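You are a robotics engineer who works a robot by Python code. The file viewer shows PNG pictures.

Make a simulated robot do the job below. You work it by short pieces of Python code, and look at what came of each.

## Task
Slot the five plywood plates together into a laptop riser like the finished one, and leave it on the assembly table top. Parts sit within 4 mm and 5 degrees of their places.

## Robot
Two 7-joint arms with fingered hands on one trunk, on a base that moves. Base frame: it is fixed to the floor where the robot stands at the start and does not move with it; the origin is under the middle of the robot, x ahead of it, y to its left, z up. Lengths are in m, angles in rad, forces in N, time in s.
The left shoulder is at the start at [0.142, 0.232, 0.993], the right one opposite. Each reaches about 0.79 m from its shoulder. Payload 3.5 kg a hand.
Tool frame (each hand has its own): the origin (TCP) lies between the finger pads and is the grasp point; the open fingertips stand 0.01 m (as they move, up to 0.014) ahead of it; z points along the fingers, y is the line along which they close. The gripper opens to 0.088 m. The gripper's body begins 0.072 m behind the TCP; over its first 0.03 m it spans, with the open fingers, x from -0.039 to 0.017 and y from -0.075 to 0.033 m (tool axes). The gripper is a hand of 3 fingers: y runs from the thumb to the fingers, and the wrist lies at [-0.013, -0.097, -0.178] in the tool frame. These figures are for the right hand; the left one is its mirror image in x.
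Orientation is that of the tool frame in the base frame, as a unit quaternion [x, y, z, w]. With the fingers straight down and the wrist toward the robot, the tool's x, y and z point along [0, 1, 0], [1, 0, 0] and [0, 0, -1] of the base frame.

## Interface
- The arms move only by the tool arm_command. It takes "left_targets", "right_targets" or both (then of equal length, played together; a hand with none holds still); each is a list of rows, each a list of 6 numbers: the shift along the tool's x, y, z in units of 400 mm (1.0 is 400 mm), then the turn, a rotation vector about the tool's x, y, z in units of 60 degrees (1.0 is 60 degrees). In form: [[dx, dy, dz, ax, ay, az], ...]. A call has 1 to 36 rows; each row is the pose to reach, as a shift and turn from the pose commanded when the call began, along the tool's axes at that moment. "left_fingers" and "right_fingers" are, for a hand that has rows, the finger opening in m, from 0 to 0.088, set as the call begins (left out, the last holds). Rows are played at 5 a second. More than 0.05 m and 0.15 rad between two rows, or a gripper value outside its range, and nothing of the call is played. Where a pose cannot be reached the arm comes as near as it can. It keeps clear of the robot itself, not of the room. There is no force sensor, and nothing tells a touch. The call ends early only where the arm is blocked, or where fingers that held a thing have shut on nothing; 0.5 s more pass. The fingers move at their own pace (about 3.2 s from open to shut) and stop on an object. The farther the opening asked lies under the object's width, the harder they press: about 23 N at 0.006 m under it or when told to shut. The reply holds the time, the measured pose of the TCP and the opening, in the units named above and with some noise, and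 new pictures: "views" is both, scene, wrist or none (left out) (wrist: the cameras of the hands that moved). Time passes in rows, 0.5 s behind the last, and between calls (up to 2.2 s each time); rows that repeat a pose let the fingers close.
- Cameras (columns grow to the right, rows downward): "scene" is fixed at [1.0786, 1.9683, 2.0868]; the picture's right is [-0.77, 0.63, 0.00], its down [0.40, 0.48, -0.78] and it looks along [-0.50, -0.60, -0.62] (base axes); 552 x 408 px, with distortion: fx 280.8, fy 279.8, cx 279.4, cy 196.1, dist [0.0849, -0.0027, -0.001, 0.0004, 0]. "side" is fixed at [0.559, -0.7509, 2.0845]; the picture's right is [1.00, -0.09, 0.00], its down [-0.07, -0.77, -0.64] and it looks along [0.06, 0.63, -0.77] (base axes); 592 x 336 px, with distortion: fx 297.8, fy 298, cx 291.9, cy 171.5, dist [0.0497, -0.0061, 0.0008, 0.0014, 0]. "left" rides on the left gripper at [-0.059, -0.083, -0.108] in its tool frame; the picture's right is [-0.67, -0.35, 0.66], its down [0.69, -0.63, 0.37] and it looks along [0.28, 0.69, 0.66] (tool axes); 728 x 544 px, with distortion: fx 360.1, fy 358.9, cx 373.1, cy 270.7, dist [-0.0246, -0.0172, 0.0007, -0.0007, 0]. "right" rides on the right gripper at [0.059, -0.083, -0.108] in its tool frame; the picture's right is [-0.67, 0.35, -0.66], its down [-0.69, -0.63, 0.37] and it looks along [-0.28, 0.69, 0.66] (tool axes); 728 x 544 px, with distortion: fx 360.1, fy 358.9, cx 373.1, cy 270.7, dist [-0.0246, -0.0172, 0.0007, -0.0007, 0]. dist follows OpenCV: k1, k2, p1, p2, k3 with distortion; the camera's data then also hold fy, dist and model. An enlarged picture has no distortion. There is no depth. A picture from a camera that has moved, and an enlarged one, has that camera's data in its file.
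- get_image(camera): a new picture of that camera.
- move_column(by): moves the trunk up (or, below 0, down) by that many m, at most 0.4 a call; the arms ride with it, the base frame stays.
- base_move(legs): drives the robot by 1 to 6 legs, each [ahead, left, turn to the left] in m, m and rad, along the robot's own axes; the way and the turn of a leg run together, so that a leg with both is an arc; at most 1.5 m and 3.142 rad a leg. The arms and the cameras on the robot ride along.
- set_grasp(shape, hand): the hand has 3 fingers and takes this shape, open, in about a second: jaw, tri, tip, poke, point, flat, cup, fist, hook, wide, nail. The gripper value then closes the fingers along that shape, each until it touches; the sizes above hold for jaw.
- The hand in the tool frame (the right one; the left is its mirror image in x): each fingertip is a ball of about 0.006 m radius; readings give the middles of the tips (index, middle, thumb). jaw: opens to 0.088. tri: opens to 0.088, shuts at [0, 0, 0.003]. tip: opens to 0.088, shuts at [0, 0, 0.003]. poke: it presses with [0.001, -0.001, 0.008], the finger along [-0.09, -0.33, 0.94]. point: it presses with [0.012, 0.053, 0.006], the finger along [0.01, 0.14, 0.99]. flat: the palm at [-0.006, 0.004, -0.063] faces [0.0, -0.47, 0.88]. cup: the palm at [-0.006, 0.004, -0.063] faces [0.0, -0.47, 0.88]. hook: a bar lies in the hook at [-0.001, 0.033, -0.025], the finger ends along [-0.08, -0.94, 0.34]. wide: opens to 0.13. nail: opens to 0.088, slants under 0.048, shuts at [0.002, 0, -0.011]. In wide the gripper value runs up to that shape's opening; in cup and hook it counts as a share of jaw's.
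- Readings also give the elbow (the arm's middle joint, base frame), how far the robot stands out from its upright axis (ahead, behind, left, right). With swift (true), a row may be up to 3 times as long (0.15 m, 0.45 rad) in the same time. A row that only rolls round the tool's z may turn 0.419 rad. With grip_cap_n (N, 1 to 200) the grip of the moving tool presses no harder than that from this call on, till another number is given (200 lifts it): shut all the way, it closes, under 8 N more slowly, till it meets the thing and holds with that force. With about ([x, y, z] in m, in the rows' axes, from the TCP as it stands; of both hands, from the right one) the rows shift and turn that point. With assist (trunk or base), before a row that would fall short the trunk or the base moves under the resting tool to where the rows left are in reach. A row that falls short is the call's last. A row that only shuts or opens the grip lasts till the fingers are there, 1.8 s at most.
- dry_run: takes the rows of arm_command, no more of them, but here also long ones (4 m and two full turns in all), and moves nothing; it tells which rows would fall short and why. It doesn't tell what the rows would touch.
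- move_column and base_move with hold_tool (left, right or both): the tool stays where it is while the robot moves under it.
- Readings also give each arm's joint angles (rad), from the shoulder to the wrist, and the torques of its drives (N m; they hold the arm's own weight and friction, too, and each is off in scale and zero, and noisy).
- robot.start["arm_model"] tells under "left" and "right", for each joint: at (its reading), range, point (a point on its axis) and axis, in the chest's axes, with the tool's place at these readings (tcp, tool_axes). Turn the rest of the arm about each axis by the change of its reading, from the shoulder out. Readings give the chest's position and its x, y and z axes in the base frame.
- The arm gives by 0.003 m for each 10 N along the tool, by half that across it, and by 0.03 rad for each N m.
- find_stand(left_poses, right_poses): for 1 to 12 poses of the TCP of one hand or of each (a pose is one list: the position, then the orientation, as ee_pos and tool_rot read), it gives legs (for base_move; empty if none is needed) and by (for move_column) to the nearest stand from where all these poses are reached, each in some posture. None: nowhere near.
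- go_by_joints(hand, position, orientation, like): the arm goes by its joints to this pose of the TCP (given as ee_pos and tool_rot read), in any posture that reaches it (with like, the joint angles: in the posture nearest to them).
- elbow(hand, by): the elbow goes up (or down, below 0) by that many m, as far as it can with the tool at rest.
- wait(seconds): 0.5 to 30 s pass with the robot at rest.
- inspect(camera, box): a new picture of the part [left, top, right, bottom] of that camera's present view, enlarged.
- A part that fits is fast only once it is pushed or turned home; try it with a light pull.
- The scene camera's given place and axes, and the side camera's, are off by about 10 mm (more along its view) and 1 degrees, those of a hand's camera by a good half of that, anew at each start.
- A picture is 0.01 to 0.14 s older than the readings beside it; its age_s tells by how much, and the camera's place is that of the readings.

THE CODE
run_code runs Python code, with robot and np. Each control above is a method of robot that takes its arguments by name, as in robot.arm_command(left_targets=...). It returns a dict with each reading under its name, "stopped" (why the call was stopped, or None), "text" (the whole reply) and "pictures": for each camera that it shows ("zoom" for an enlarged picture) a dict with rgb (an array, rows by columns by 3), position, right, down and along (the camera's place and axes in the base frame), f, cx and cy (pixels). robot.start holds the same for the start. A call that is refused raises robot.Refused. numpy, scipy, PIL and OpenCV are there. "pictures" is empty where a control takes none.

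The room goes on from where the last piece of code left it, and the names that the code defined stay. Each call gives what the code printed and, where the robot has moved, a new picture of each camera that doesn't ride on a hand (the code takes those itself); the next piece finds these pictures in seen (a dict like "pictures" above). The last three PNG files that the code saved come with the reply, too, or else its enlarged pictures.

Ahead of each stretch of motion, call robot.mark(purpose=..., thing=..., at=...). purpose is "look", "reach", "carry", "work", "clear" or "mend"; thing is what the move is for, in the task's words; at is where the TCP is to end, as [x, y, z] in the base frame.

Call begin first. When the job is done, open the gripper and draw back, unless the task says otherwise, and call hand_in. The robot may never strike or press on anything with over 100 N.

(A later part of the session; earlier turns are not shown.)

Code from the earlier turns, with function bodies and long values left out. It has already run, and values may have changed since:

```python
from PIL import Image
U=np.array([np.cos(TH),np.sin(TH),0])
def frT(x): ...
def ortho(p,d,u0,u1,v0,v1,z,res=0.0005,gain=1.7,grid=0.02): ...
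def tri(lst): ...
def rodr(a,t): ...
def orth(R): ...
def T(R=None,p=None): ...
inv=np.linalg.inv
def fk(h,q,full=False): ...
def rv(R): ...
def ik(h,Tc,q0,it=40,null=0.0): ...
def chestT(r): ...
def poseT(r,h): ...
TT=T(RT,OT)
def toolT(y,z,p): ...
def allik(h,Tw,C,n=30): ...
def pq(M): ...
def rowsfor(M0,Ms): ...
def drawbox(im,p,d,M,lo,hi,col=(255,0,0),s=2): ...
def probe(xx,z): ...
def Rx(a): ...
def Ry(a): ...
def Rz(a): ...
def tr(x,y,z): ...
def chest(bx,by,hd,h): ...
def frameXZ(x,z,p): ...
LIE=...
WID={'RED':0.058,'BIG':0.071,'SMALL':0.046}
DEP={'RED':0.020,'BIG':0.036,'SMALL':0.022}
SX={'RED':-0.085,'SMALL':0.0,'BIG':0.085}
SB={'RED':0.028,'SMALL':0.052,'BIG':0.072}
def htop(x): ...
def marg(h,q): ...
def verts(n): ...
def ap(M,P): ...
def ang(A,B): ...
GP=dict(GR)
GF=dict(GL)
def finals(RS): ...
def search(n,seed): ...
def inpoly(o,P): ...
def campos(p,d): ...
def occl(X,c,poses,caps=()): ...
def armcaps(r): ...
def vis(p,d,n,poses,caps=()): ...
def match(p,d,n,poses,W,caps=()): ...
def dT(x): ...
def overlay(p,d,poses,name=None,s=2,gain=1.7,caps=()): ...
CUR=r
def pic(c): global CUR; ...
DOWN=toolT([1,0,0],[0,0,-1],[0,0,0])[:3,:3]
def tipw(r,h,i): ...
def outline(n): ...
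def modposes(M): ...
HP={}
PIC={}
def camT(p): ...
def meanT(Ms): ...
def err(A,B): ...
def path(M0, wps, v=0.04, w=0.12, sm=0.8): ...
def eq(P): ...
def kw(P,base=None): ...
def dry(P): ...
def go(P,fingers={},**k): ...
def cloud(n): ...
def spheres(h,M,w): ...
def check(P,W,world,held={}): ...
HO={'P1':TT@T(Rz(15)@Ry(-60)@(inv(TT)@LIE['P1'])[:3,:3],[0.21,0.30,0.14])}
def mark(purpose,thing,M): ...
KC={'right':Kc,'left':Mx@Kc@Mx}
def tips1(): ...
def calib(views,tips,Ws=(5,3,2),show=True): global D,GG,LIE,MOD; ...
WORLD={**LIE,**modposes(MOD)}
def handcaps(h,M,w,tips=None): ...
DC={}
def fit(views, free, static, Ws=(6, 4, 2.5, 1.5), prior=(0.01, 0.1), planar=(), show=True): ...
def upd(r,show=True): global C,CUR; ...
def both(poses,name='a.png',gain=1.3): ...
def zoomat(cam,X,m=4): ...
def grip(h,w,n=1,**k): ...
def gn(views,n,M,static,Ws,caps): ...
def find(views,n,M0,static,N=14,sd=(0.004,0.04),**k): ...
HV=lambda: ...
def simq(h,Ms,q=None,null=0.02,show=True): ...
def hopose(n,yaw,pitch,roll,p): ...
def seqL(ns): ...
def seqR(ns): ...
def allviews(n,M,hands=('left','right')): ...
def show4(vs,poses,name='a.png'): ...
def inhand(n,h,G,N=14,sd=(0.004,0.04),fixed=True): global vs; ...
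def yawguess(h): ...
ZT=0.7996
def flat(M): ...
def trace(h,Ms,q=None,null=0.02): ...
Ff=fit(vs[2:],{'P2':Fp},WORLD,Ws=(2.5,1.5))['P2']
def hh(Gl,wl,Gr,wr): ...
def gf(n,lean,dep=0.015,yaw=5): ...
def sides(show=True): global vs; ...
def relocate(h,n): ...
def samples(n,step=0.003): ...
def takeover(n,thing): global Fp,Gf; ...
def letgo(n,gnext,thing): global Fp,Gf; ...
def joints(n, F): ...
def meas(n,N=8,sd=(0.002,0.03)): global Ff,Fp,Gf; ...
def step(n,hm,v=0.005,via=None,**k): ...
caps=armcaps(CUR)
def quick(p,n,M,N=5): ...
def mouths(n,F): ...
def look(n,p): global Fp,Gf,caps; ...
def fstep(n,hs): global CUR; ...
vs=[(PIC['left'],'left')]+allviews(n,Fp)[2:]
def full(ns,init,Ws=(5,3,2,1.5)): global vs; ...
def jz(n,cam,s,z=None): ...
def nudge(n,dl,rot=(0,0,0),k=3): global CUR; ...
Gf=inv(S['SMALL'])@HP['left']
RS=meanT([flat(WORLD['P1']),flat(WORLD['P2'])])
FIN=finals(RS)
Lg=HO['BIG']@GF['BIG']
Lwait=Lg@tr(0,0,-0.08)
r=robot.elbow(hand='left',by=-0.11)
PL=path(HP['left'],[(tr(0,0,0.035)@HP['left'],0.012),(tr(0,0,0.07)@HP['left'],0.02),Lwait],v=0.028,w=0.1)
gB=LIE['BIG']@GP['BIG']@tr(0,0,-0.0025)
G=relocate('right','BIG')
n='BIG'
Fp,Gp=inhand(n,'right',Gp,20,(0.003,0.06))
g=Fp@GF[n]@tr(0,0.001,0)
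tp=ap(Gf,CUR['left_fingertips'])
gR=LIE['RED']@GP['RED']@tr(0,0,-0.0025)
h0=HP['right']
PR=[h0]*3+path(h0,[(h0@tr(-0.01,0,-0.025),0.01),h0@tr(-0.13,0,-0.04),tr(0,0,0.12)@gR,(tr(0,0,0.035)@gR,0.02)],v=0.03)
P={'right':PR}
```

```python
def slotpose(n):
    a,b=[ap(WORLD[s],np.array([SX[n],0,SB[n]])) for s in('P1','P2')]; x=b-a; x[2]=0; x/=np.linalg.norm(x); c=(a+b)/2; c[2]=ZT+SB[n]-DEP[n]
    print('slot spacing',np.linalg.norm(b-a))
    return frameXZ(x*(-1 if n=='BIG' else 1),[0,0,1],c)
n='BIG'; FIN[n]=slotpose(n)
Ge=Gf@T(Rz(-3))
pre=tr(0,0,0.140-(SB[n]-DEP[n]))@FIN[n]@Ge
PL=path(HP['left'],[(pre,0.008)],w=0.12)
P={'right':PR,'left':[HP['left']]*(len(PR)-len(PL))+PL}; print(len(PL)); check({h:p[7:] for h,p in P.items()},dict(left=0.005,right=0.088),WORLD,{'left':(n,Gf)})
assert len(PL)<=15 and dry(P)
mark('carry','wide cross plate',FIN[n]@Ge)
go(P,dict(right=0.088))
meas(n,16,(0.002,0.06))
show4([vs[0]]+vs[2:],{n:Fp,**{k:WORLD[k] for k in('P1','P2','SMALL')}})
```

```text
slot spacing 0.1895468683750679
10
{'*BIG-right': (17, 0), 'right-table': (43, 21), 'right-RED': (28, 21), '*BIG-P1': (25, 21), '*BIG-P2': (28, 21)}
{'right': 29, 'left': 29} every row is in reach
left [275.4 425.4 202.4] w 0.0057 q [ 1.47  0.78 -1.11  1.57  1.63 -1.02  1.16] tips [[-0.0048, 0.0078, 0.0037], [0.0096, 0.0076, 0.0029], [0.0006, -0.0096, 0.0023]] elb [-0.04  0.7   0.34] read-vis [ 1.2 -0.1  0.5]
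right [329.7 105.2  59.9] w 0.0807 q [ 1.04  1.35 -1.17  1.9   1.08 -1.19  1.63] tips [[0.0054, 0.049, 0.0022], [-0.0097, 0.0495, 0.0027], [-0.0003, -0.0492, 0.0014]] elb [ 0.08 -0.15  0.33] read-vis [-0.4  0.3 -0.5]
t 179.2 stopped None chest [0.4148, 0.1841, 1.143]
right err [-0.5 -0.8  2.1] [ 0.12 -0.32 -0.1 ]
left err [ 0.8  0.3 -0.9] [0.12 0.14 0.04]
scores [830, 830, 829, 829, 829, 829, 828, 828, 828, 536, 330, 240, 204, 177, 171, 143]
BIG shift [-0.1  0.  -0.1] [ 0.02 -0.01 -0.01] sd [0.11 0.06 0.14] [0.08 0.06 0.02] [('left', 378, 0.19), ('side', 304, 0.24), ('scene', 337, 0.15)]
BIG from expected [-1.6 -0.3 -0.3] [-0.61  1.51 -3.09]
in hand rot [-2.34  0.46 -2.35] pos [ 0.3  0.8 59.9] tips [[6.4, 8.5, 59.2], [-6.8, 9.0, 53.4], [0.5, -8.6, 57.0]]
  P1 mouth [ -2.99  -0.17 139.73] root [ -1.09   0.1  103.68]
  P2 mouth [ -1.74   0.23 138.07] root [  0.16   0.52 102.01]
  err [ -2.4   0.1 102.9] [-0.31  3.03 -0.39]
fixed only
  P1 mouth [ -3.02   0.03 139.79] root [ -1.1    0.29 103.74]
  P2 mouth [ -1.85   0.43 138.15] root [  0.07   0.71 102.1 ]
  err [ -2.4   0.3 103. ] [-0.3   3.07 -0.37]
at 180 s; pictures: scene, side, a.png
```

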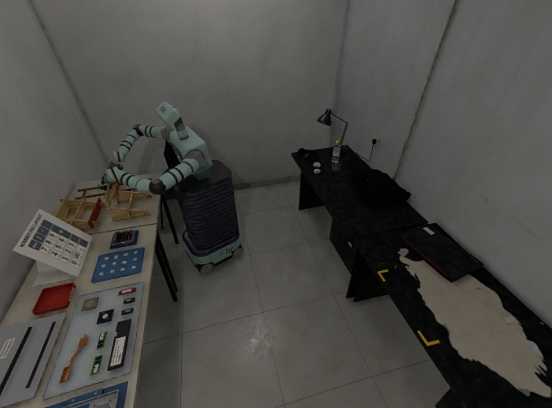

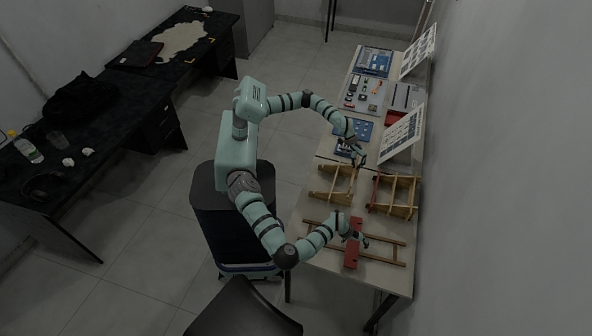

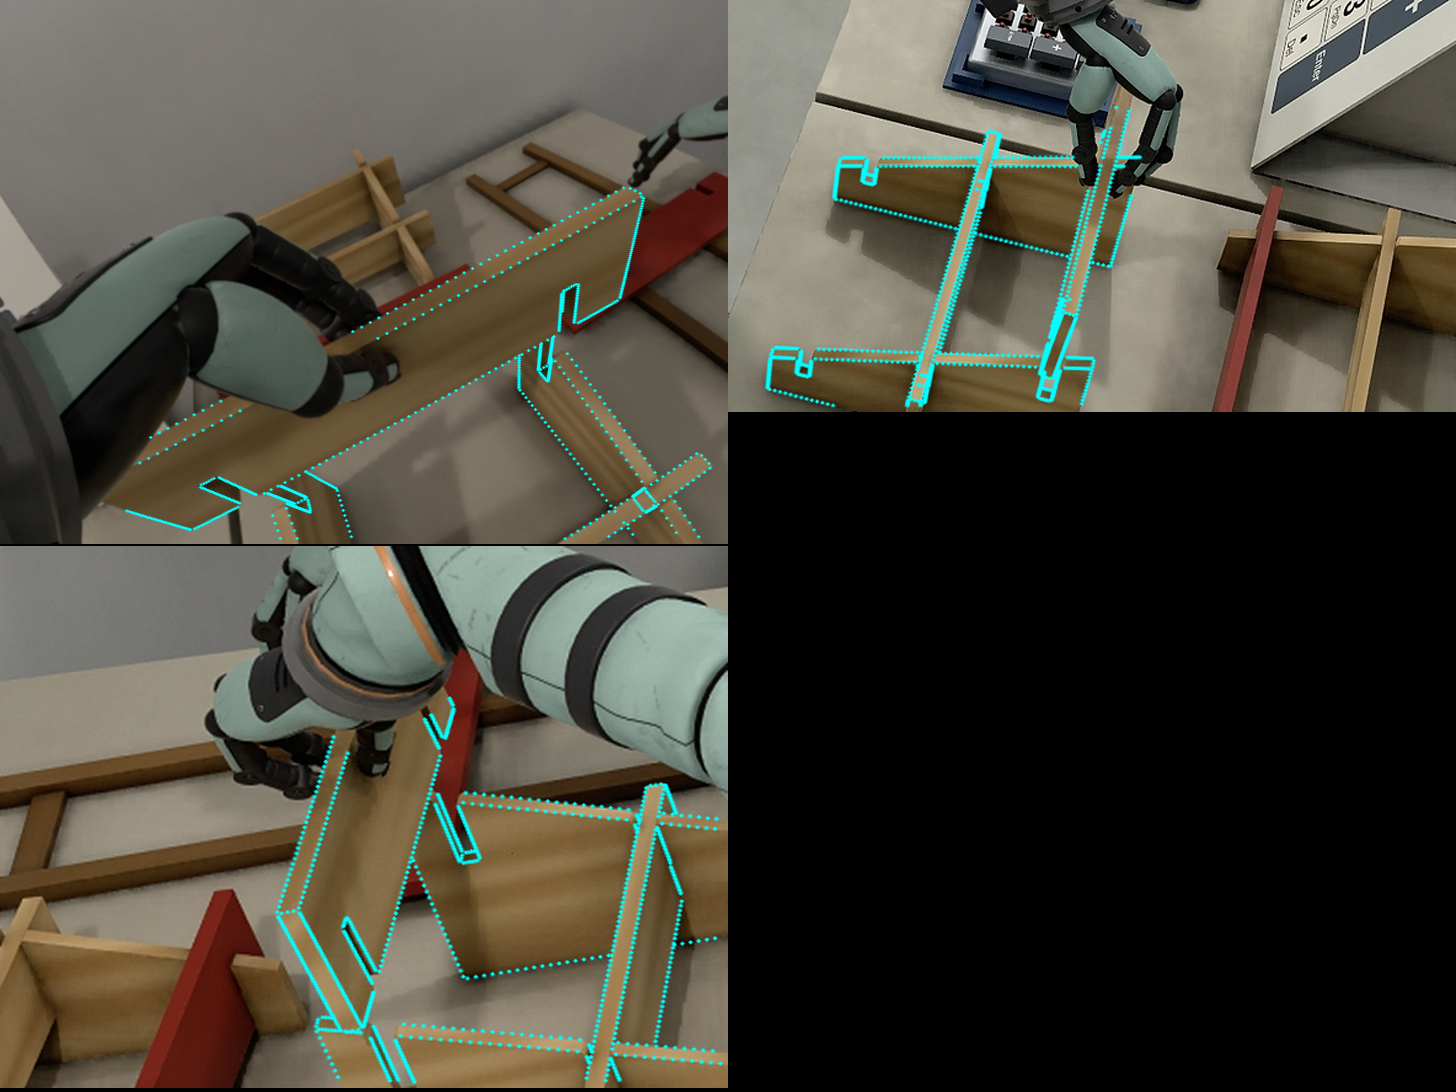

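```python
def look(n,p):
    global Fp,Gf,caps
    PIC['left']=p; DC.pop('left',None); caps=armcaps(CUR)
    H0=camT(p)@inv(KC['left']); frame={k:WORLD[k] for k in('P1','P2','SMALL','BIG') if k in WORLD and k!=n}
    rg=np.random.default_rng(0); out=[]
    for i in range(6):
        G=Gf@dT(rg.normal(0,1,6)*np.repeat((0.0003,0.025),3)*(i>0))
        M,s=gn([(p,'left')],n,H0@inv(G),frame,(8,5,3,2),caps); G=inv(M)@H0
        out.append((s-10*max(0,np.linalg.norm(G[:2,3]-Gf[:2,3])*1000-1),M,s))
    _,M,s=max(out,key=lambda a:a[0])
    Fp=fit([(p,'left')],{n:M},{k:v for k,v in WORLD.items() if k!=n},Ws=(3.5,2,1.5),prior=(0.002,0.01),show=False)[n]
    Gf=inv(Fp)@HP['left']; m=mouths(n,Fp)
    print('t',CUR['time_s'],'score',round(s),'w',CUR['left_grip_width'],np.round(m*1000,1).tolist(),*err(Fp,FIN[n]),'pinch',np.round(Gf[:3,3]*1000,1)); return m,s
def fstep(n,hs,bias=0.0006):
    global CUR
    z0=SB[n]-DEP[n]
    r=robot.arm_command(left_targets=rowsfor(HP['left'],[T(None,RS[:3,0]*bias)@tr(0,0,h-z0)@FIN[n]@Gf for h in hs]),views='wrist'); CUR=r
    if r['stopped']: print(r['text'])
    return look(n,r['pictures']['left'])
mark('work','wide cross plate',FIN[n]@Gf)
m,s=fstep(n,[0.137,0.131,0.125,0.120,0.118])
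if s>220 and np.abs(m[:,:2]).max()<0.006:
    m,s=fstep(n,[0.117,0.113,0.105,0.096,0.088,0.083,0.081])
    if s>200 and np.abs(m[:,2]-0.081).max()<0.003 and np.abs(m[:,1]).max()<0.0015:
        m,s=fstep(n,[0.080,0.078,0.075,0.071,0.067,0.062])
        if np.abs(m[:,2]-0.062).max()<0.003:
            m,s=nudge(n,[0,0,0.0345-m[:,2].mean()],(0,0,0),6)
S=full(['P1','P2','SMALL','BIG'],{**WORLD,n:Fp})
show4(vs,S)
```

```text
t 181.8 score 316 w 0.0057 [[-1.2, -0.7, 119.0], [0.5, -0.3, 117.9]] [-0.6 -0.4 82.5] [-0.31  0.4  -0.5 ] pinch [ 0.5  0.8 59.9]
t 184.5 score 272 w 0.0052 [[1.5, -1.1, 82.0], [0.2, -0.7, 80.4]] [ 0.7 -0.9 45.2] [-0.47  0.23  0.39] pinch [ 0.5  1.1 60.1]
t 187.1 score 224 w 0.0051 [[1.1, 0.1, 60.9], [-0.2, 0.6, 63.1]] [ 0.9  0.3 26. ] [ 0.64 -0.72  0.4 ] pinch [ 0.3  1.  60.1]
t 189.6 score 178 w 0.0051 [[2.4, -0.5, 35.9], [0.1, 0.0, 35.7]] [ 1.4 -0.3 -0.2] [-0.07 -0.25  0.7 ] pinch [ 0.3  1.1 59.7]
P1 vs plan [ 0.2 -0.5  0.2] [-0.1   0.05 -0.25]
P2 vs plan [ 1.3 -0.2  0.1] [-0.24 -0.04 -0.42]
SMALL vs plan [ 0.7 -0.2 -0.2] [ 0.02 -0.22 -0.34]
BIG vs plan [ 1.3 -0.3 -0. ] [ 0.04 -0.14  0.75]
  SMALL P1 mouth [-0.04  0.26 29.48] root [-0.14  0.21 -0.52]
  SMALL P2 mouth [ 0.02 -0.14 29.66] root [-0.04 -0.24 -0.34]
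  BIG P1 mouth [ 0.38 -0.01 35.75] root [ 0.26 -0.1  -0.25]
  BIG P2 mouth [ 0.41 -0.16 35.86] root [ 0.35 -0.34 -0.14]
at 192 s; pictures: scene, side, a.png
```

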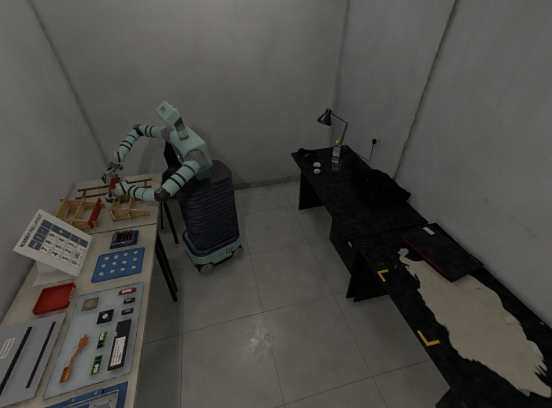

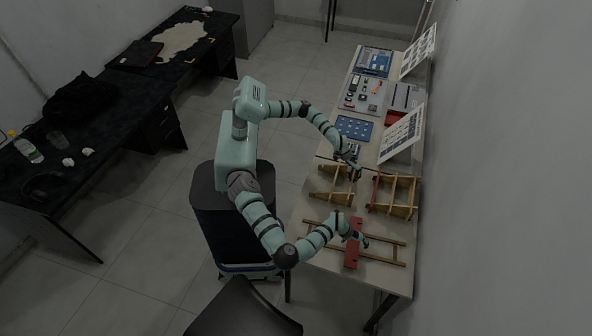

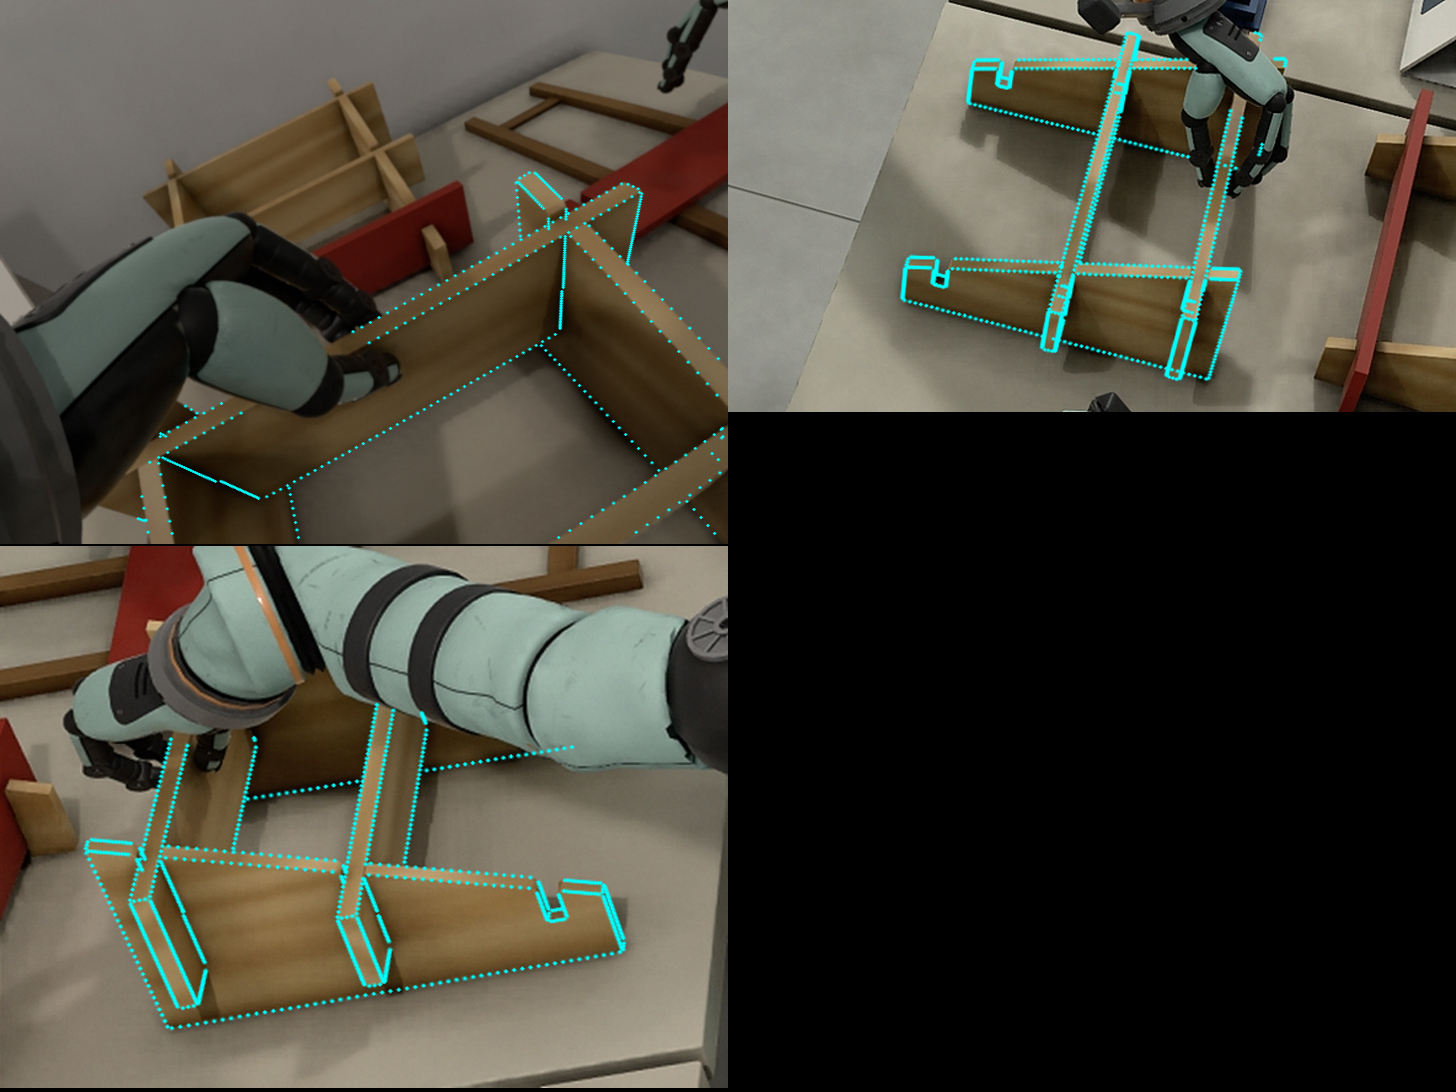

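```python
WORLD.update(S); n='RED'
HO[n]=hopose(n,-5,48,0,(0.25,0.34,0.25))
Lg=HO[n]@GF[n]; Lwait=Lg@tr(0,0,-0.08)
mark('clear','wide cross plate',Lwait)
grip('left',0.022)
PL=path(HP['left'],[(tr(0,0,0.03)@HP['left'],0.012),(tr(0,0,0.06)@HP['left'],0.02),Lwait],v=0.028,w=0.1)
G=relocate('right',n); print(err(LIE[n]@G,HP['right']))
PR=path(HP['right'],[(gR,0.01)])
P={'left':PL,'right':[HP['right']]*(len(PL)-len(PR))+PR}; check(P,dict(left=0.03,right=0.072),WORLD); assert dry(P)
mark('reach','red cross plate',gR)
go(P,dict(left=0.04,right=0.072))
G=relocate('right',n); tp=ap(G,CUR['right_fingertips'])
both(WORLD)
assert np.abs(tp[:,1]).max()<0.0025 and tp[:,0].min()>-0.0405
WORLD.pop(n)
grip('right',0.048,grip_cap_n=17)
LIE[n]=HP['right']@inv(G); Gp=relocate('right',n)
S=full(['P1','P2','SMALL','BIG'],WORLD); WORLD.update(S)
both({n:HP['right']@inv(Gp)})
```

```text
left [275.7 425.2  98.4] w 0.0206 q [ 1.27  0.71 -1.14  1.54  1.3  -0.82  1.14] tips [[-0.0051, 0.0171, 0.0047], [0.0083, 0.0166, 0.003], [-0.0002, -0.0177, 0.0031]] elb [-0.05  0.7   0.27] read-vis [ 0.2 -0.1  0.8]
right [329.7 105.   60. ] w 0.0807 q [ 1.04  1.35 -1.17  1.9   1.08 -1.19  1.63] tips [[0.0054, 0.049, 0.0022], [-0.0097, 0.0495, 0.0027], [-0.0003, -0.0492, 0.0014]] elb [ 0.08 -0.15  0.33] read-vis [-0.4  0.5 -0.5]
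t 193.4 stopped None chest [0.4146, 0.1841, 1.143]
scores [224, 223, 223, 223, 223, 223, 223, 222, 127, 109]
RED shift [-0.1 -1.4 -0.3] [-0.02  0.    0.01] sd [0.85 0.81 0.81] [0.15 0.09 0.12] [('right', 254, 0.14)]
RED from expected [-0.1 -1.1 -0.4] [-0.25  0.02 -0.13]
tips on plate [[-23.6, -37.8, -19.0], [-38.6, -37.2, -20.5], [-36.1, -37.9, 78.6]]
(array([0.1, 0.8, 0.2]), array([ 0.25, -0.02,  0.13]))
{'left-P2': (47, 0), 'left-BIG': (6, 1), 'right-table': (8, 13), 'right-RED': (3, 13)}
{'left': 14, 'right': 14} every row is in reach
left [196.6 411.2 315. ] w 0.0394 q [ 1.14  0.97 -0.78  2.23  0.67 -0.83  1.48] tips [[-0.0051, 0.0263, 0.0031], [0.0091, 0.0259, 0.0024], [-0.0007, -0.0271, 0.003]] elb [-0.11  0.76  0.28] read-vis [-0.6  0.2  1.3]
right [330.4 108.2  24.1] w 0.0733 q [ 0.99  1.28 -1.18  1.83  1.   -1.14  1.63] tips [[0.0049, 0.042, 0.0039], [-0.009, 0.0417, 0.0033], [0.0003, -0.0426, 0.003]] elb [ 0.08 -0.14  0.31] read-vis [ 0.5 -1.3  0.4]
t 199.0 stopped None chest [0.4154, 0.1838, 1.1438]
left err [-0.2 -1.2 -0.8] [-0.08  0.08 -0.27]
right err [0.1 2.2 1.3] [ 0.21  0.24 -0.09]
scores [181, 180, 180, 180, 180, 180, 140, 128, 72, 70]
RED shift [-0.5 -2.  -0.1] [-0.02  0.02  0.03] sd [0.85 0.82 0.81] [0.14 0.1  0.11] [('right', 231, 0.22)]
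RED from expected [-0.4 -1.7 -0.2] [-0.2   0.09 -0.09]
tips on plate [[-21.2, 0.1, -12.7], [-35.1, -0.4, -13.3], [-31.6, -0.9, 71.4]]
left [196.7 411.2 314.9] w 0.0394 q [ 1.14  0.97 -0.78  2.23  0.67 -0.83  1.48] tips [[-0.0051, 0.0263, 0.0031], [0.0091, 0.0259, 0.0024], [-0.0007, -0.0271, 0.003]] elb [-0.11  0.76  0.28] read-vis [-0.6  0.2  1.4]
right [329.9 106.3  23.9] w 0.0544 q [ 0.99  1.28 -1.18  1.83  1.   -1.14  1.63] tips [[0.0048, 0.0333, 0.0039], [-0.0095, 0.0328, 0.0035], [-0.0005, -0.0325, 0.0029]] elb [ 0.08 -0.14  0.31] read-vis [0.9 0.6 0.4]
t 200.1 stopped None chest [0.4155, 0.1837, 1.1438]
scores [182, 181, 181, 181, 181, 181, 131, 128, 117, 107]
RED shift [-0. -0.  0.] [ 0.01 -0.    0.02] sd [0.85 0.82 0.81] [0.14 0.09 0.11] [('right', 233, 0.22)]
RED from expected [1.4 0.4 0.2] [0.01 0.08 0.93]
tips on plate [[-22.4, 0.3, -2.2], [-36.7, 0.0, -2.5], [-31.1, -0.7, 63.2]]
P1 vs plan [ 0.1 -0.4  0.1] [-0.08 -0.01 -0.28]
P2 vs plan [ 1.4 -0.5  0.1] [-0.34  0.   -0.47]
SMALL vs plan [ 0.7 -0.2 -0.3] [ 0.05 -0.15 -0.34]
BIG vs plan [ 1.3 -0.3 -0.1] [ 0.11 -0.1   0.73]
  SMALL P1 mouth [ 0.06  0.2  29.56] root [ 0.01  0.15 -0.44]
  SMALL P2 mouth [-0.1   0.09 29.72] root [-0.15 -0.06 -0.28]
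  BIG P1 mouth [ 0.44 -0.1  35.58] root [ 0.39 -0.22 -0.42]
  BIG P2 mouth [ 0.27  0.04 35.95] root [ 0.22 -0.24 -0.05]
at 200 s; pictures: scene, side, a.png
```

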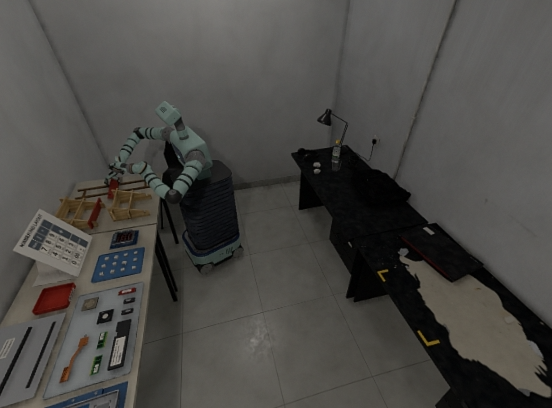

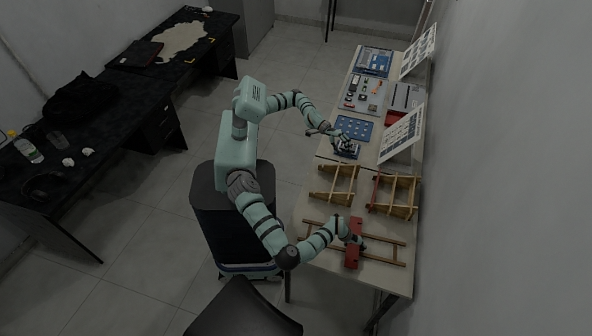

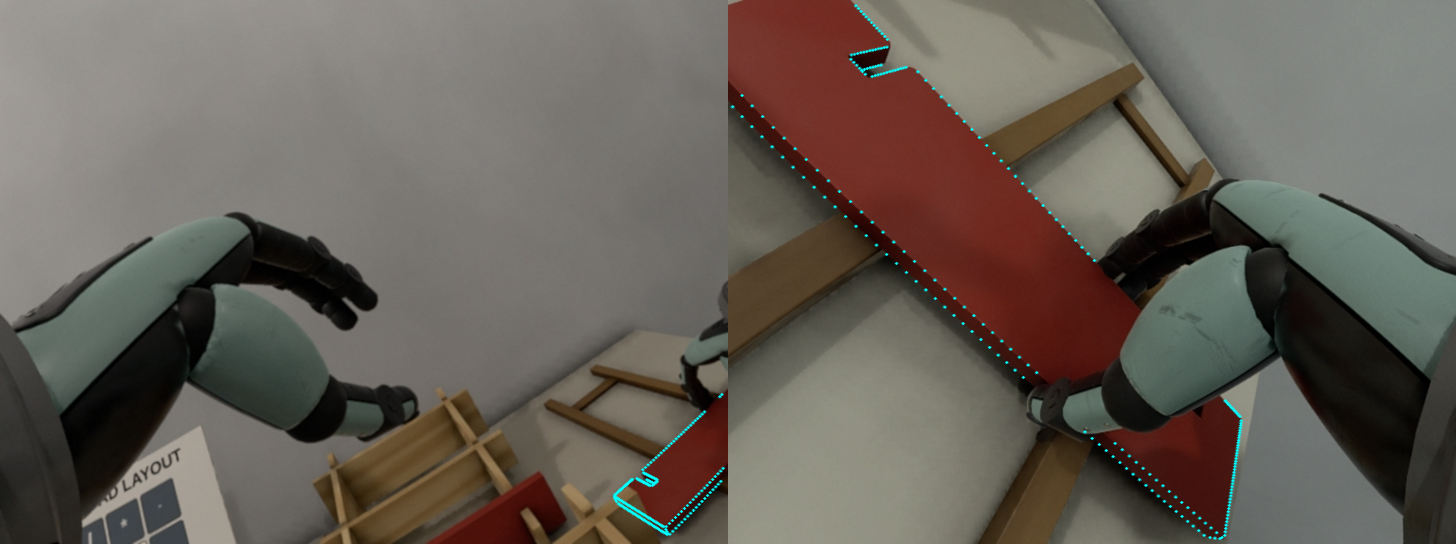

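```python
h0=HP['right']
P={'right':path(h0,[(tr(0,0,.04)@h0,0.012),tr(0,0,.18)@h0,HO[n]@Gp],v=0.03,w=0.1)}
check(P,dict(left=0.04,right=0.055),WORLD,{'right':(n,Gp)}); assert dry(P)
mark('carry','red cross plate',HO[n]@Gp)
go(P)
Fp,Gp=inhand(n,'right',Gp,20,(0.003,0.06))
GF[n]=gf(n,29,0.015)
c=hh(Fp@GF[n]@tr(0,0.001,0),0.024,HP['right'],0.054); print(c)
show4(vs,{n:Fp})
assert c[0]>7 and np.abs(ap(Gp,CUR['right_fingertips'])[:,1]).max()<0.003
takeover(n,'red cross plate')
```

```text
{'*RED-left': (49, 18), 'right-table': (11, 0), '*RED-table': (14, 0), '*RED-BIG': (40, 5)}
{'right': 19} every row is in reach
left [196.  412.4 315.3] w 0.0394 q [ 1.14  0.97 -0.78  2.23  0.67 -0.83  1.48] tips [[-0.0051, 0.0263, 0.0031], [0.0091, 0.0259, 0.0024], [-0.0007, -0.0271, 0.003]] elb [-0.11  0.76  0.28] read-vis [-0.3  0.1 -0.5]
right [249.8 342.3 251.6] w 0.0512 q [ 1.79  0.73 -1.33  1.16  2.63 -2.06  1.86] tips [[0.0049, 0.0329, 0.0025], [-0.0091, 0.0331, 0.0036], [0.0003, -0.0324, 0.0018]] elb [0.16 0.08 0.42] read-vis [ 0.7  0.5 -1. ]
t 205.2 stopped None chest [0.4156, 0.1853, 1.1447]
right err [-1.9  0.4 -2.1] [-0.15 -0.2   0.07]
scores [650, 649, 648, 648, 648, 648, 647, 647, 646, 645, 320, 216, 207, 193, 162, 160, 141, 127, 107, 78]
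RED shift [-0.1  0.  -0. ] [ 0.02 -0.07 -0.03] sd [0.14 0.07 0.14] [0.1  0.05 0.03] [('left', 321, 0.34), ('right', 247, 0.35), ('side', 83, 0.42), ('scene', 275, 0.16)]
RED from expected [-0.9  0.6  0.2] [-0.83  0.11  1.57]
in hand rot [-0.11  2.06  1.39] pos [-29.2  -3.2  30.4] tips [[-22.8, -0.9, -2.2], [-36.7, 0.7, -3.1], [-30.3, -1.3, 62.8]]
(np.float64(10.0), 0, 5)
{'*RED-left': (4, 7), 'hands': (10, 7)}
{'left': 8} every row is in reach
left [239.  373.6 260.8] w 0.025 q [ 1.06  0.72 -0.84  2.04  0.45 -0.79  1.44] tips [[-0.0044, 0.0178, 0.0034], [0.0098, 0.0185, 0.0032], [0.0005, -0.0182, 0.0018]] elb [-0.08  0.71  0.23] read-vis [0.2 0.5 1. ]
right [249.9 342.2 251.9] w 0.0513 q [ 1.8   0.73 -1.33  1.16  2.63 -2.07  1.86] tips [[0.0049, 0.0329, 0.0025], [-0.0102, 0.0325, 0.003], [0.001, -0.0318, 0.003]] elb [0.16 0.07 0.42] read-vis [ 0.7  0.4 -0.9]
t 207.3 stopped None chest [0.4157, 0.1851, 1.1447]
left err [-0.1  0.6 -0.6] [ 0.29 -0.06  0.23]
scores [329, 328, 328, 328]
RED shift [ 0.1 -0.  -0.1] [-0.   -0.07  0.01] sd [0.17 0.17 0.17] [0.14 0.06 0.05] [('left', 283, 0.19), ('right', 221, 0.39)]
RED from expected [ 0.4 -0.7  0.6] [-0.54 -0.55  0.03]
[[ 0.8768 -0.0835 -0.4736  0.0015]
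 [-0.0889 -0.996   0.0111  0.    ]
 [-0.4726  0.0323 -0.8807  0.0457]
 [ 0.      0.      0.      1.    ]]
left [238.5 373.4 261.5] w 0.0047 q [ 1.06  0.72 -0.84  2.05  0.45 -0.79  1.44] tips [[-0.0044, 0.0073, 0.0028], [0.0095, 0.0069, 0.0038], [-0.0007, -0.0096, 0.0021]] elb [-0.08  0.71  0.23] read-vis [0.5 0.1 0.8]
right [249.8 342.1 251.8] w 0.0515 q [ 1.79  0.73 -1.33  1.16  2.63 -2.07  1.86] tips [[0.0049, 0.0329, 0.0025], [-0.0102, 0.0325, 0.003], [0.001, -0.0318, 0.003]] elb [0.16 0.07 0.42] read-vis [ 0.7  0.4 -1. ]
t 209.7 stopped None chest [0.4157, 0.1851, 1.1447]
scores [566, 565, 565, 564, 564, 564, 563, 563]
RED shift [ 0.   0.1 -0.3] [ 0.09 -0.05 -0.01] sd [0.14 0.07 0.14] [0.1  0.05 0.03] [('left', 285, 0.32), ('right', 226, 0.35), ('side', 75, 0.33), ('scene', 286, 0.21)]
RED from expected [-0.3  0.2 -1.1] [0.35 0.23 0.26]
in hand rot [0.4  0.29 0.23] pos [ 1.5 -0.3 46. ] tips [[-4.3, -7.2, 45.9], [7.4, -8.0, 38.4], [0.7, 9.3, 44.1]]
[[-22.2233  -0.8132  -2.6008]
 [-37.2904   0.3441  -2.856 ]
 [-28.9266  -0.4023  61.8698]]
at 210 s; pictures: scene, side, a.png
```

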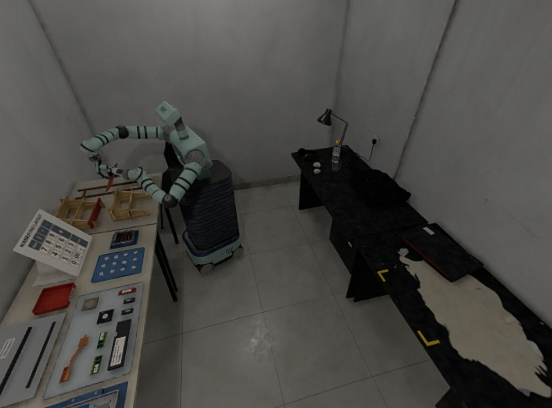

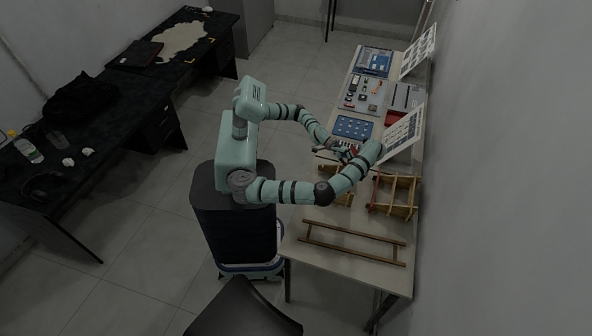

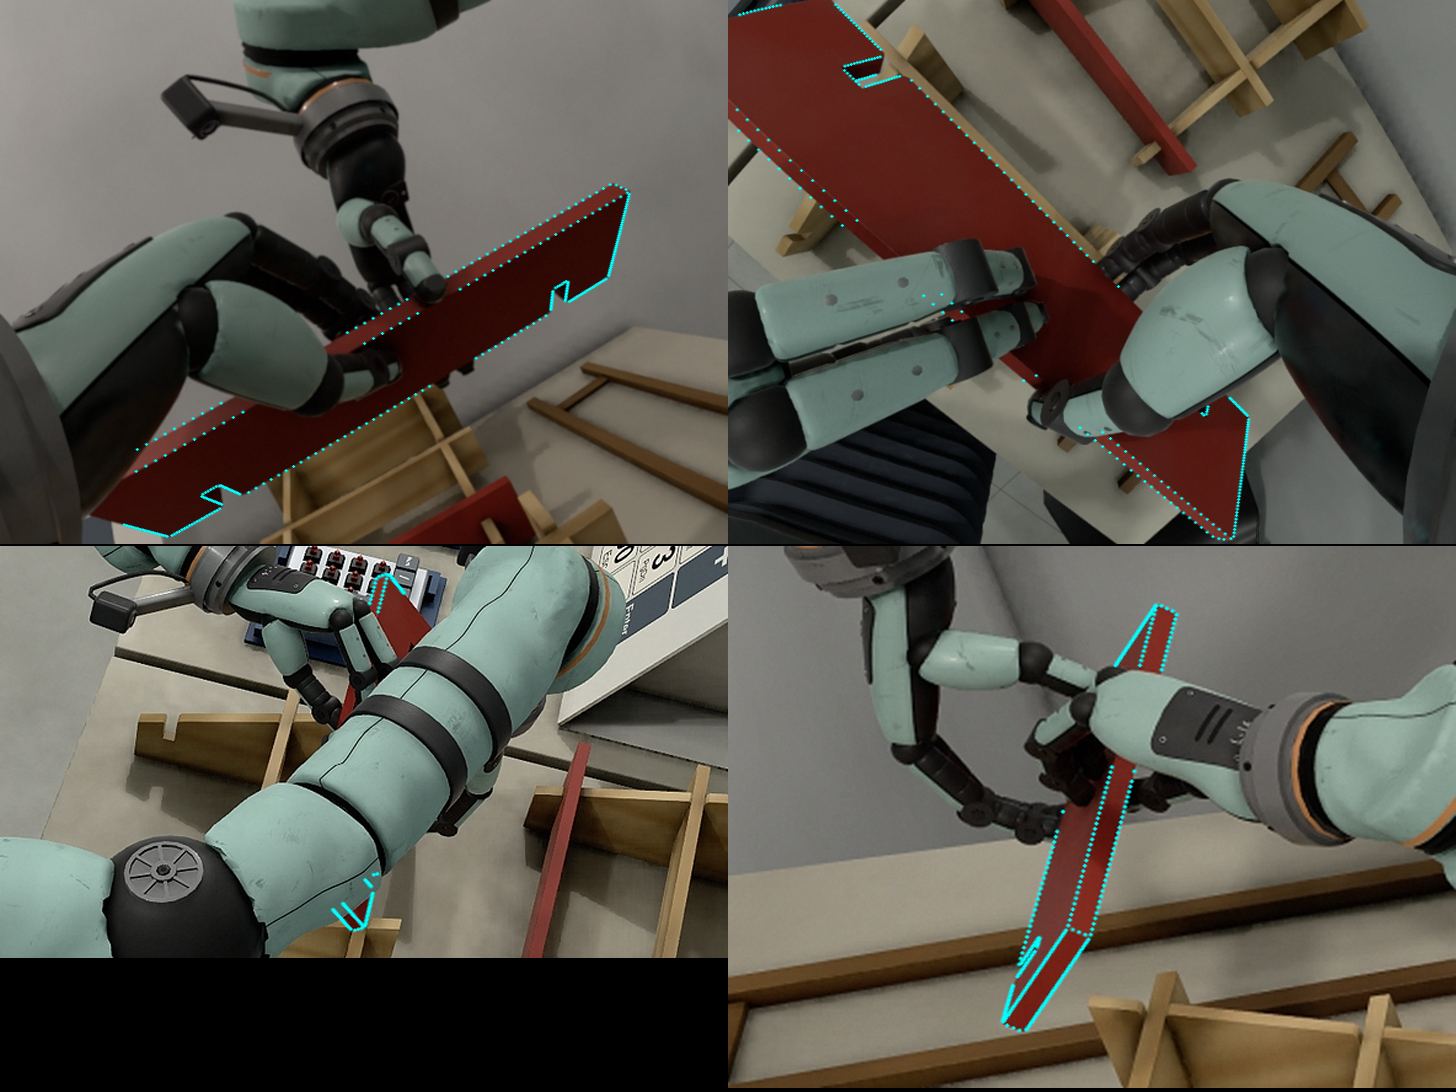

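```python
for k in('P1','P2'): WORLD[k]=flat(WORLD[k])
RS=meanT([WORLD['P1'],WORLD['P2']]); FIN=finals(RS); FIN[n]=slotpose(n)
h0=HP['right']; rest=TT@T(Rz(10)@DOWN,[0.30,0.06,0.19])
PR=[h0]*3+path(h0,[(h0@tr(-0.01,0,-0.025),0.01),h0@tr(-0.09,0,-0.05),rest],v=0.03)
Ge=Gf@T(Rz(-3))
pre=tr(0,0,0.078-(SB[n]-DEP[n]))@FIN[n]@Ge
PL=path(HP['left'],[tr(0,0,0.07)@pre,(pre,0.014)],v=0.022,w=0.09)
P={'right':PR,'left':[HP['left']]*13+PL}; check({h:p[7:] for h,p in P.items()},dict(left=0.005,right=0.088),WORLD,{'left':(n,Gf)}); trace('left',PL+[FIN[n]@Ge])
assert dry({'right':PR,'left':P['left']+[FIN[n]@Ge]})
mark('carry','red cross plate',FIN[n]@Ge)
go(P,dict(right=0.088))
meas(n,16,(0.002,0.06))
show4([vs[0]]+vs[2:],{n:Fp,**{k:WORLD[k] for k in('P1','P2','SMALL','BIG')}})
```

```text
slot spacing 0.1902696497035092
{'*RED-right': (25, 0), 'hands': (49, 0), '*RED-P1': (24, 21), '*RED-P2': (28, 21)}
end [ 0.87  0.97 -1.05  2.15  0.98 -0.95  1.48] max step [0.15 0.08 0.05 0.1  0.2  0.11 0.09] min|q6| 0.78
{'right': 19, 'left': 30} every row is in reach
left [105.2 433.8 126.5] w 0.0048 q [ 1.04  1.07 -1.02  2.26  1.16 -1.03  1.57] tips [[-0.0058, 0.007, 0.0024], [0.0086, 0.0054, 0.0031], [-0.0001, -0.0099, 0.0019]] elb [-0.15  0.78  0.27] read-vis [0.4 1.8 0.4]
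right [301.4  61.8 190.2] w 0.081 q [ 1.1   1.68 -0.96  2.06  1.51 -1.2   1.31] tips [[0.0044, 0.0498, 0.0022], [-0.0088, 0.0505, 0.0041], [0.0, -0.051, 0.0013]] elb [ 0.02 -0.19  0.41] read-vis [ 0.7 -0.1 -1.1]
t 217.8 stopped None chest [0.4151, 0.1842, 1.1445]
right err [1.4 1.8 0.2] [0.04 0.21 0.15]
left err [ 0.1 -0.5 -1.1] [-0.06 -0.38 -0.27]
scores [432, 431, 431, 430, 430, 430, 430, 430, 429, 366, 201, 175, 172, 162, 138, 127]
RED shift [ 0.  -0.1 -0.2] [-0.01  0.01  0.  ] sd [0.18 0.08 0.2 ] [0.14 0.1  0.04] [('left', 270, 0.27), ('side', 249, 0.51), ('scene', 210, 0.44)]
RED from expected [-2.1 -2.4 -0.5] [ 0.88  1.95 -0.77]
in hand rot [-1.77 -0.41  0.51] pos [ 4.6 -0.7 46.5] tips [[-2.0, -7.2, 47.7], [10.2, -7.0, 40.0], [4.3, 9.1, 44.1]]
  P1 mouth [-0.04 -2.82 75.02] root [ 1.03 -3.09 66.99]
  P2 mouth [-5.23 -3.19 77.83] root [-4.17 -3.45 69.8 ]
  err [-2.8 -2.9 68.4] [0.95 2.99 1.59]
fixed only
  P1 mouth [-0.03 -0.29 77.49] root [ 1.1  -0.24 69.46]
  P2 mouth [-6.08 -0.67 77.31] root [-4.95 -0.61 69.28]
  err [-3.1 -0.3 69.4] [0.05 3.24 1.82]
at 219 s; pictures: scene, side, a.png
```

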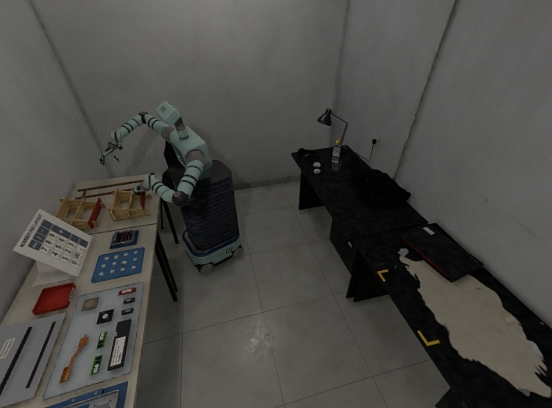

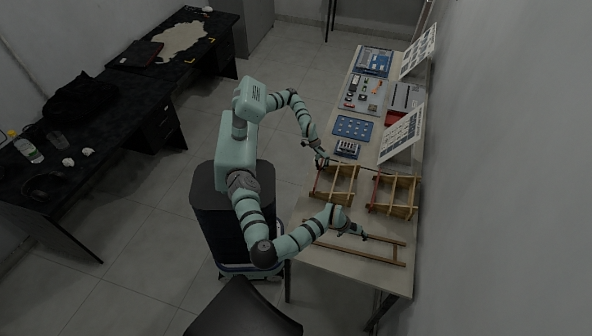

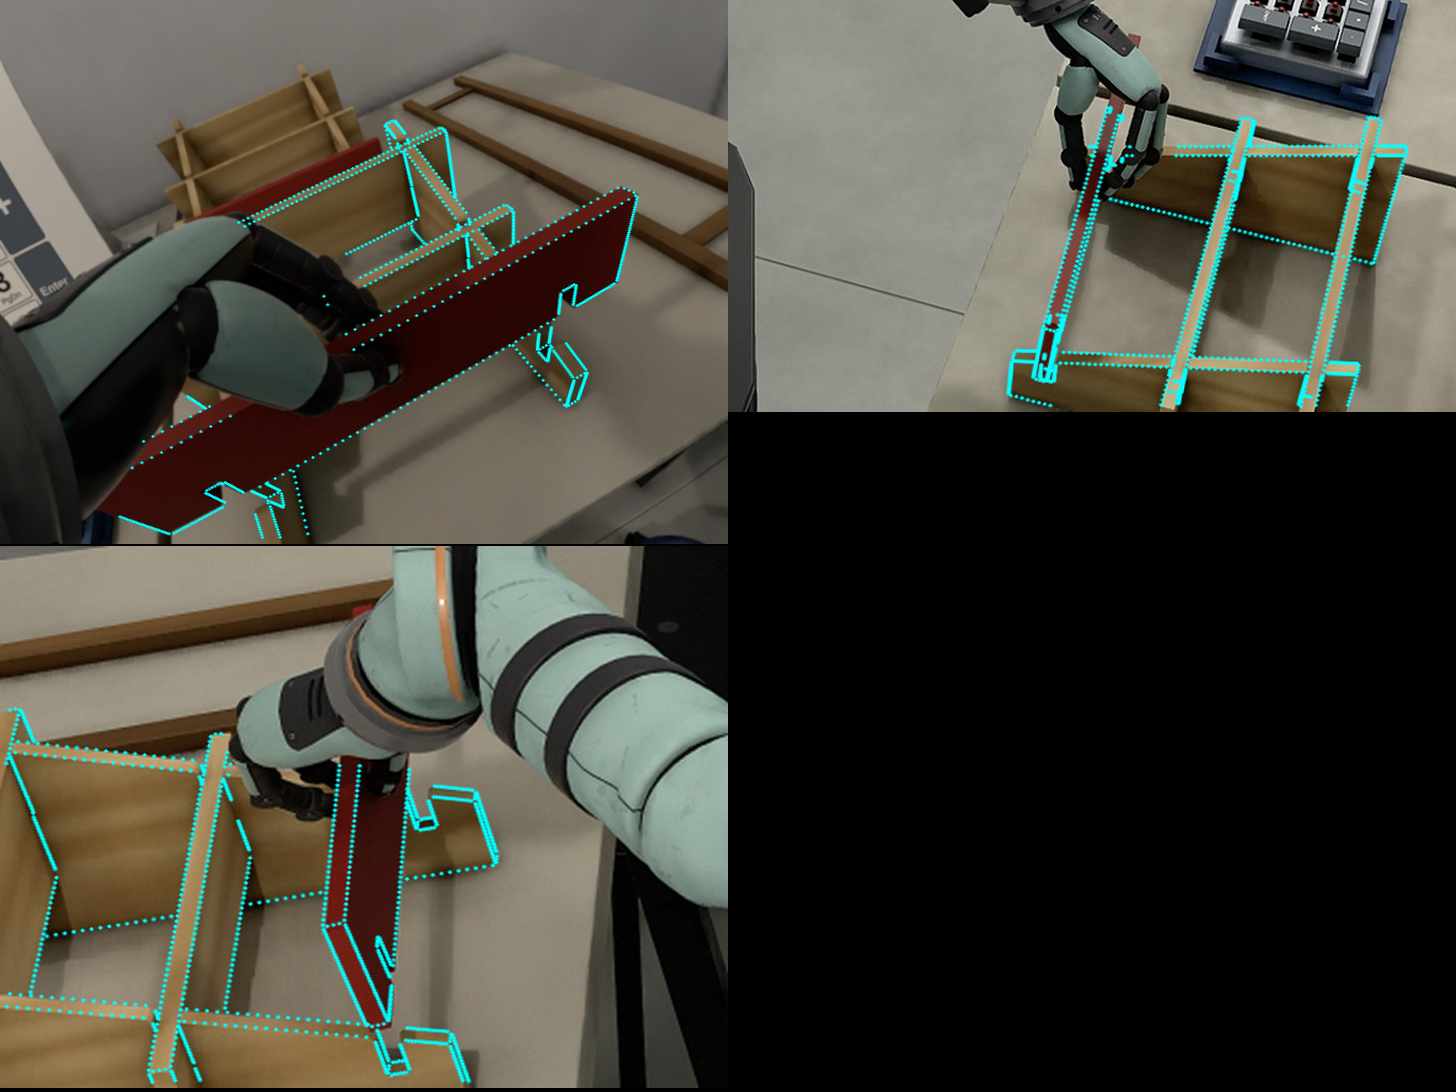

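```python
def look(n,p):
    global Fp,Gf,caps
    PIC['left']=p; DC.pop('left',None); caps=armcaps(CUR)
    H0=camT(p)@inv(KC['left']); frame={k:WORLD[k] for k in('P1','P2') if k in WORLD and k!=n}
    rg=np.random.default_rng(0); out=[]
    for i in range(8):
        G=Gf@dT(rg.normal(0,1,6)*np.repeat((0.0003,0.022),3)*(i>1))
        M,s=gn([(p,'left')],n,H0@inv(G),frame,(8,5,3,2) if i%2 else (4,3,2.5,2),caps); G=inv(M)@H0
        out.append((s-10*max(0,np.linalg.norm(G[:2,3]-Gf[:2,3])*1000-1),M,s))
    _,M,s=max(out,key=lambda a:a[0])
    Fp=fit([(p,'left')],{n:M},{k:v for k,v in WORLD.items() if k!=n},Ws=(3.5,2,1.5),prior=(0.002,0.01),show=False)[n]
    Gf=inv(Fp)@HP['left']; m=mouths(n,Fp)
    print('t',CUR['time_s'],'score',round(s),'w',CUR['left_grip_width'],np.round(m*1000,1).tolist(),*err(Fp,FIN[n]),'pinch',np.round(Gf[:3,3]*1000,1)); return m,s
Gf=inv(Ff)@HP['left']; m,s=look(n,PIC['left'])
ims=[overlay(zoomat('left',ap(Fp,np.array([[x+a,0,z] for a in(-.02,.02) for z in(-.05,.03)]))),DC['left'],{n:Fp,'P1':WORLD['P1'],'P2':WORLD['P2']},s=1,gain=2) for x in(.095,-.095)]
Image.fromarray(np.hstack(ims)).save('a.png')
```

```text
t 217.8 score 261 w 0.0048 [[-0.4, -0.6, 77.4], [-2.9, -0.8, 76.8]] [-2.5 -0.6 69.1] [-0.1   2.48  0.74] pinch [ 1.5 -1.  45.9]
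at 221 s; pictures: a.png
```

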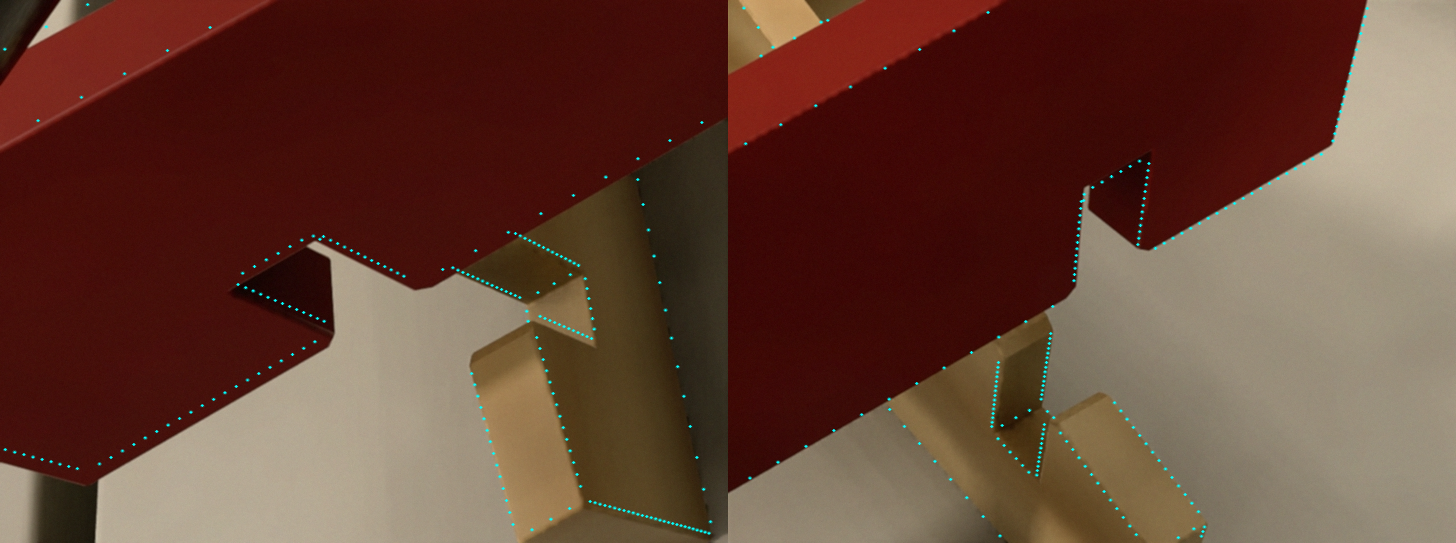

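```python
mark('work','red cross plate',FIN[n]@Gf)
m,s=look(n,pic('left'))
m,s=fstep(n,[0.075,0.070,0.064,0.059,0.057])
if s>200 and np.abs(m[:,:2]).max()<0.007:
    m,s=fstep(n,[0.056,0.053,0.047,0.041,0.037,0.0355])
    if s>170 and np.abs(m[:,2]-0.0355).max()<0.003 and np.abs(m[:,1]).max()<0.0015:
        m,s=fstep(n,[0.035,0.033,0.030,0.027,0.023,0.019],0.0008)
        if np.abs(m[:,2]-0.019).max()<0.003:
            m,s=nudge(n,[0,0,0.0065-m[:,2].mean()],(0,0,0),4)
S=full(['P1','P2','SMALL','BIG','RED'],{**WORLD,n:Fp})
show4(vs,S)
```

```text
t 217.8 score 258 w 0.0048 [[0.3, -0.7, 77.4], [-3.5, -1.1, 76.8]] [-2.5 -0.8 69.1] [-0.09  2.54  1.15] pinch [ 1.6 -0.9 45.9]
t 223.9 score 249 w 0.0044 [[1.0, -0.0, 57.1], [0.5, -0.3, 57.9]] [ 0.6 -0.2 49.5] [0.28 0.4  0.17] pinch [ 1.6 -1.  45.8]
t 226.5 score 242 w 0.0045 [[0.1, 0.7, 35.5], [3.2, 0.4, 34.4]] [ 2.2  0.5 27. ] [-0.41 -1.45 -0.94] pinch [ 0.8 -1.3 45.9]
t 229.1 score 220 w 0.0046 [[2.6, -1.6, 30.0], [0.2, -2.1, 20.6]] [ 1.7 -2.  17.3] [-2.87 -0.86  0.75] pinch [ 1.9 -1.1 42.4]
P1 vs plan [ 0.3 -1.8  0.7] [-1.52 -0.22  0.43]
P2 vs plan [-0.4 -0.6  0.2] [-0.29  0.08  0.64]
SMALL vs plan [ 0.1 -0.5  0.2] [-0.22 -0.33  0.1 ]
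BIG vs plan [0.4 0.4 0.5] [-0.41 -0.37  0.11]
RED vs plan [ 1.2 -1.9 18.3] [-3.07 -0.75  0.66]
  SMALL P1 mouth [ 0.03  0.52 29.83] root [ 0.01  0.02 -0.17]
  SMALL P2 mouth [ 0.24  0.02 29.67] root [ 0.09 -0.01 -0.33]
  BIG P1 mouth [ 0.35  0.63 35.99] root [ 0.28 -0.07 -0.01]
  BIG P2 mouth [ 0.49 -0.05 35.75] root [ 0.2   0.01 -0.26]
  RED P1 mouth [ 2.08 -0.16 31.04] root [ 1.87  0.38 23.03]
  RED P2 mouth [ 0.55 -0.53 21.  ] root [ 0.22  0.43 12.97]
at 232 s; pictures: scene, side, a.png
```

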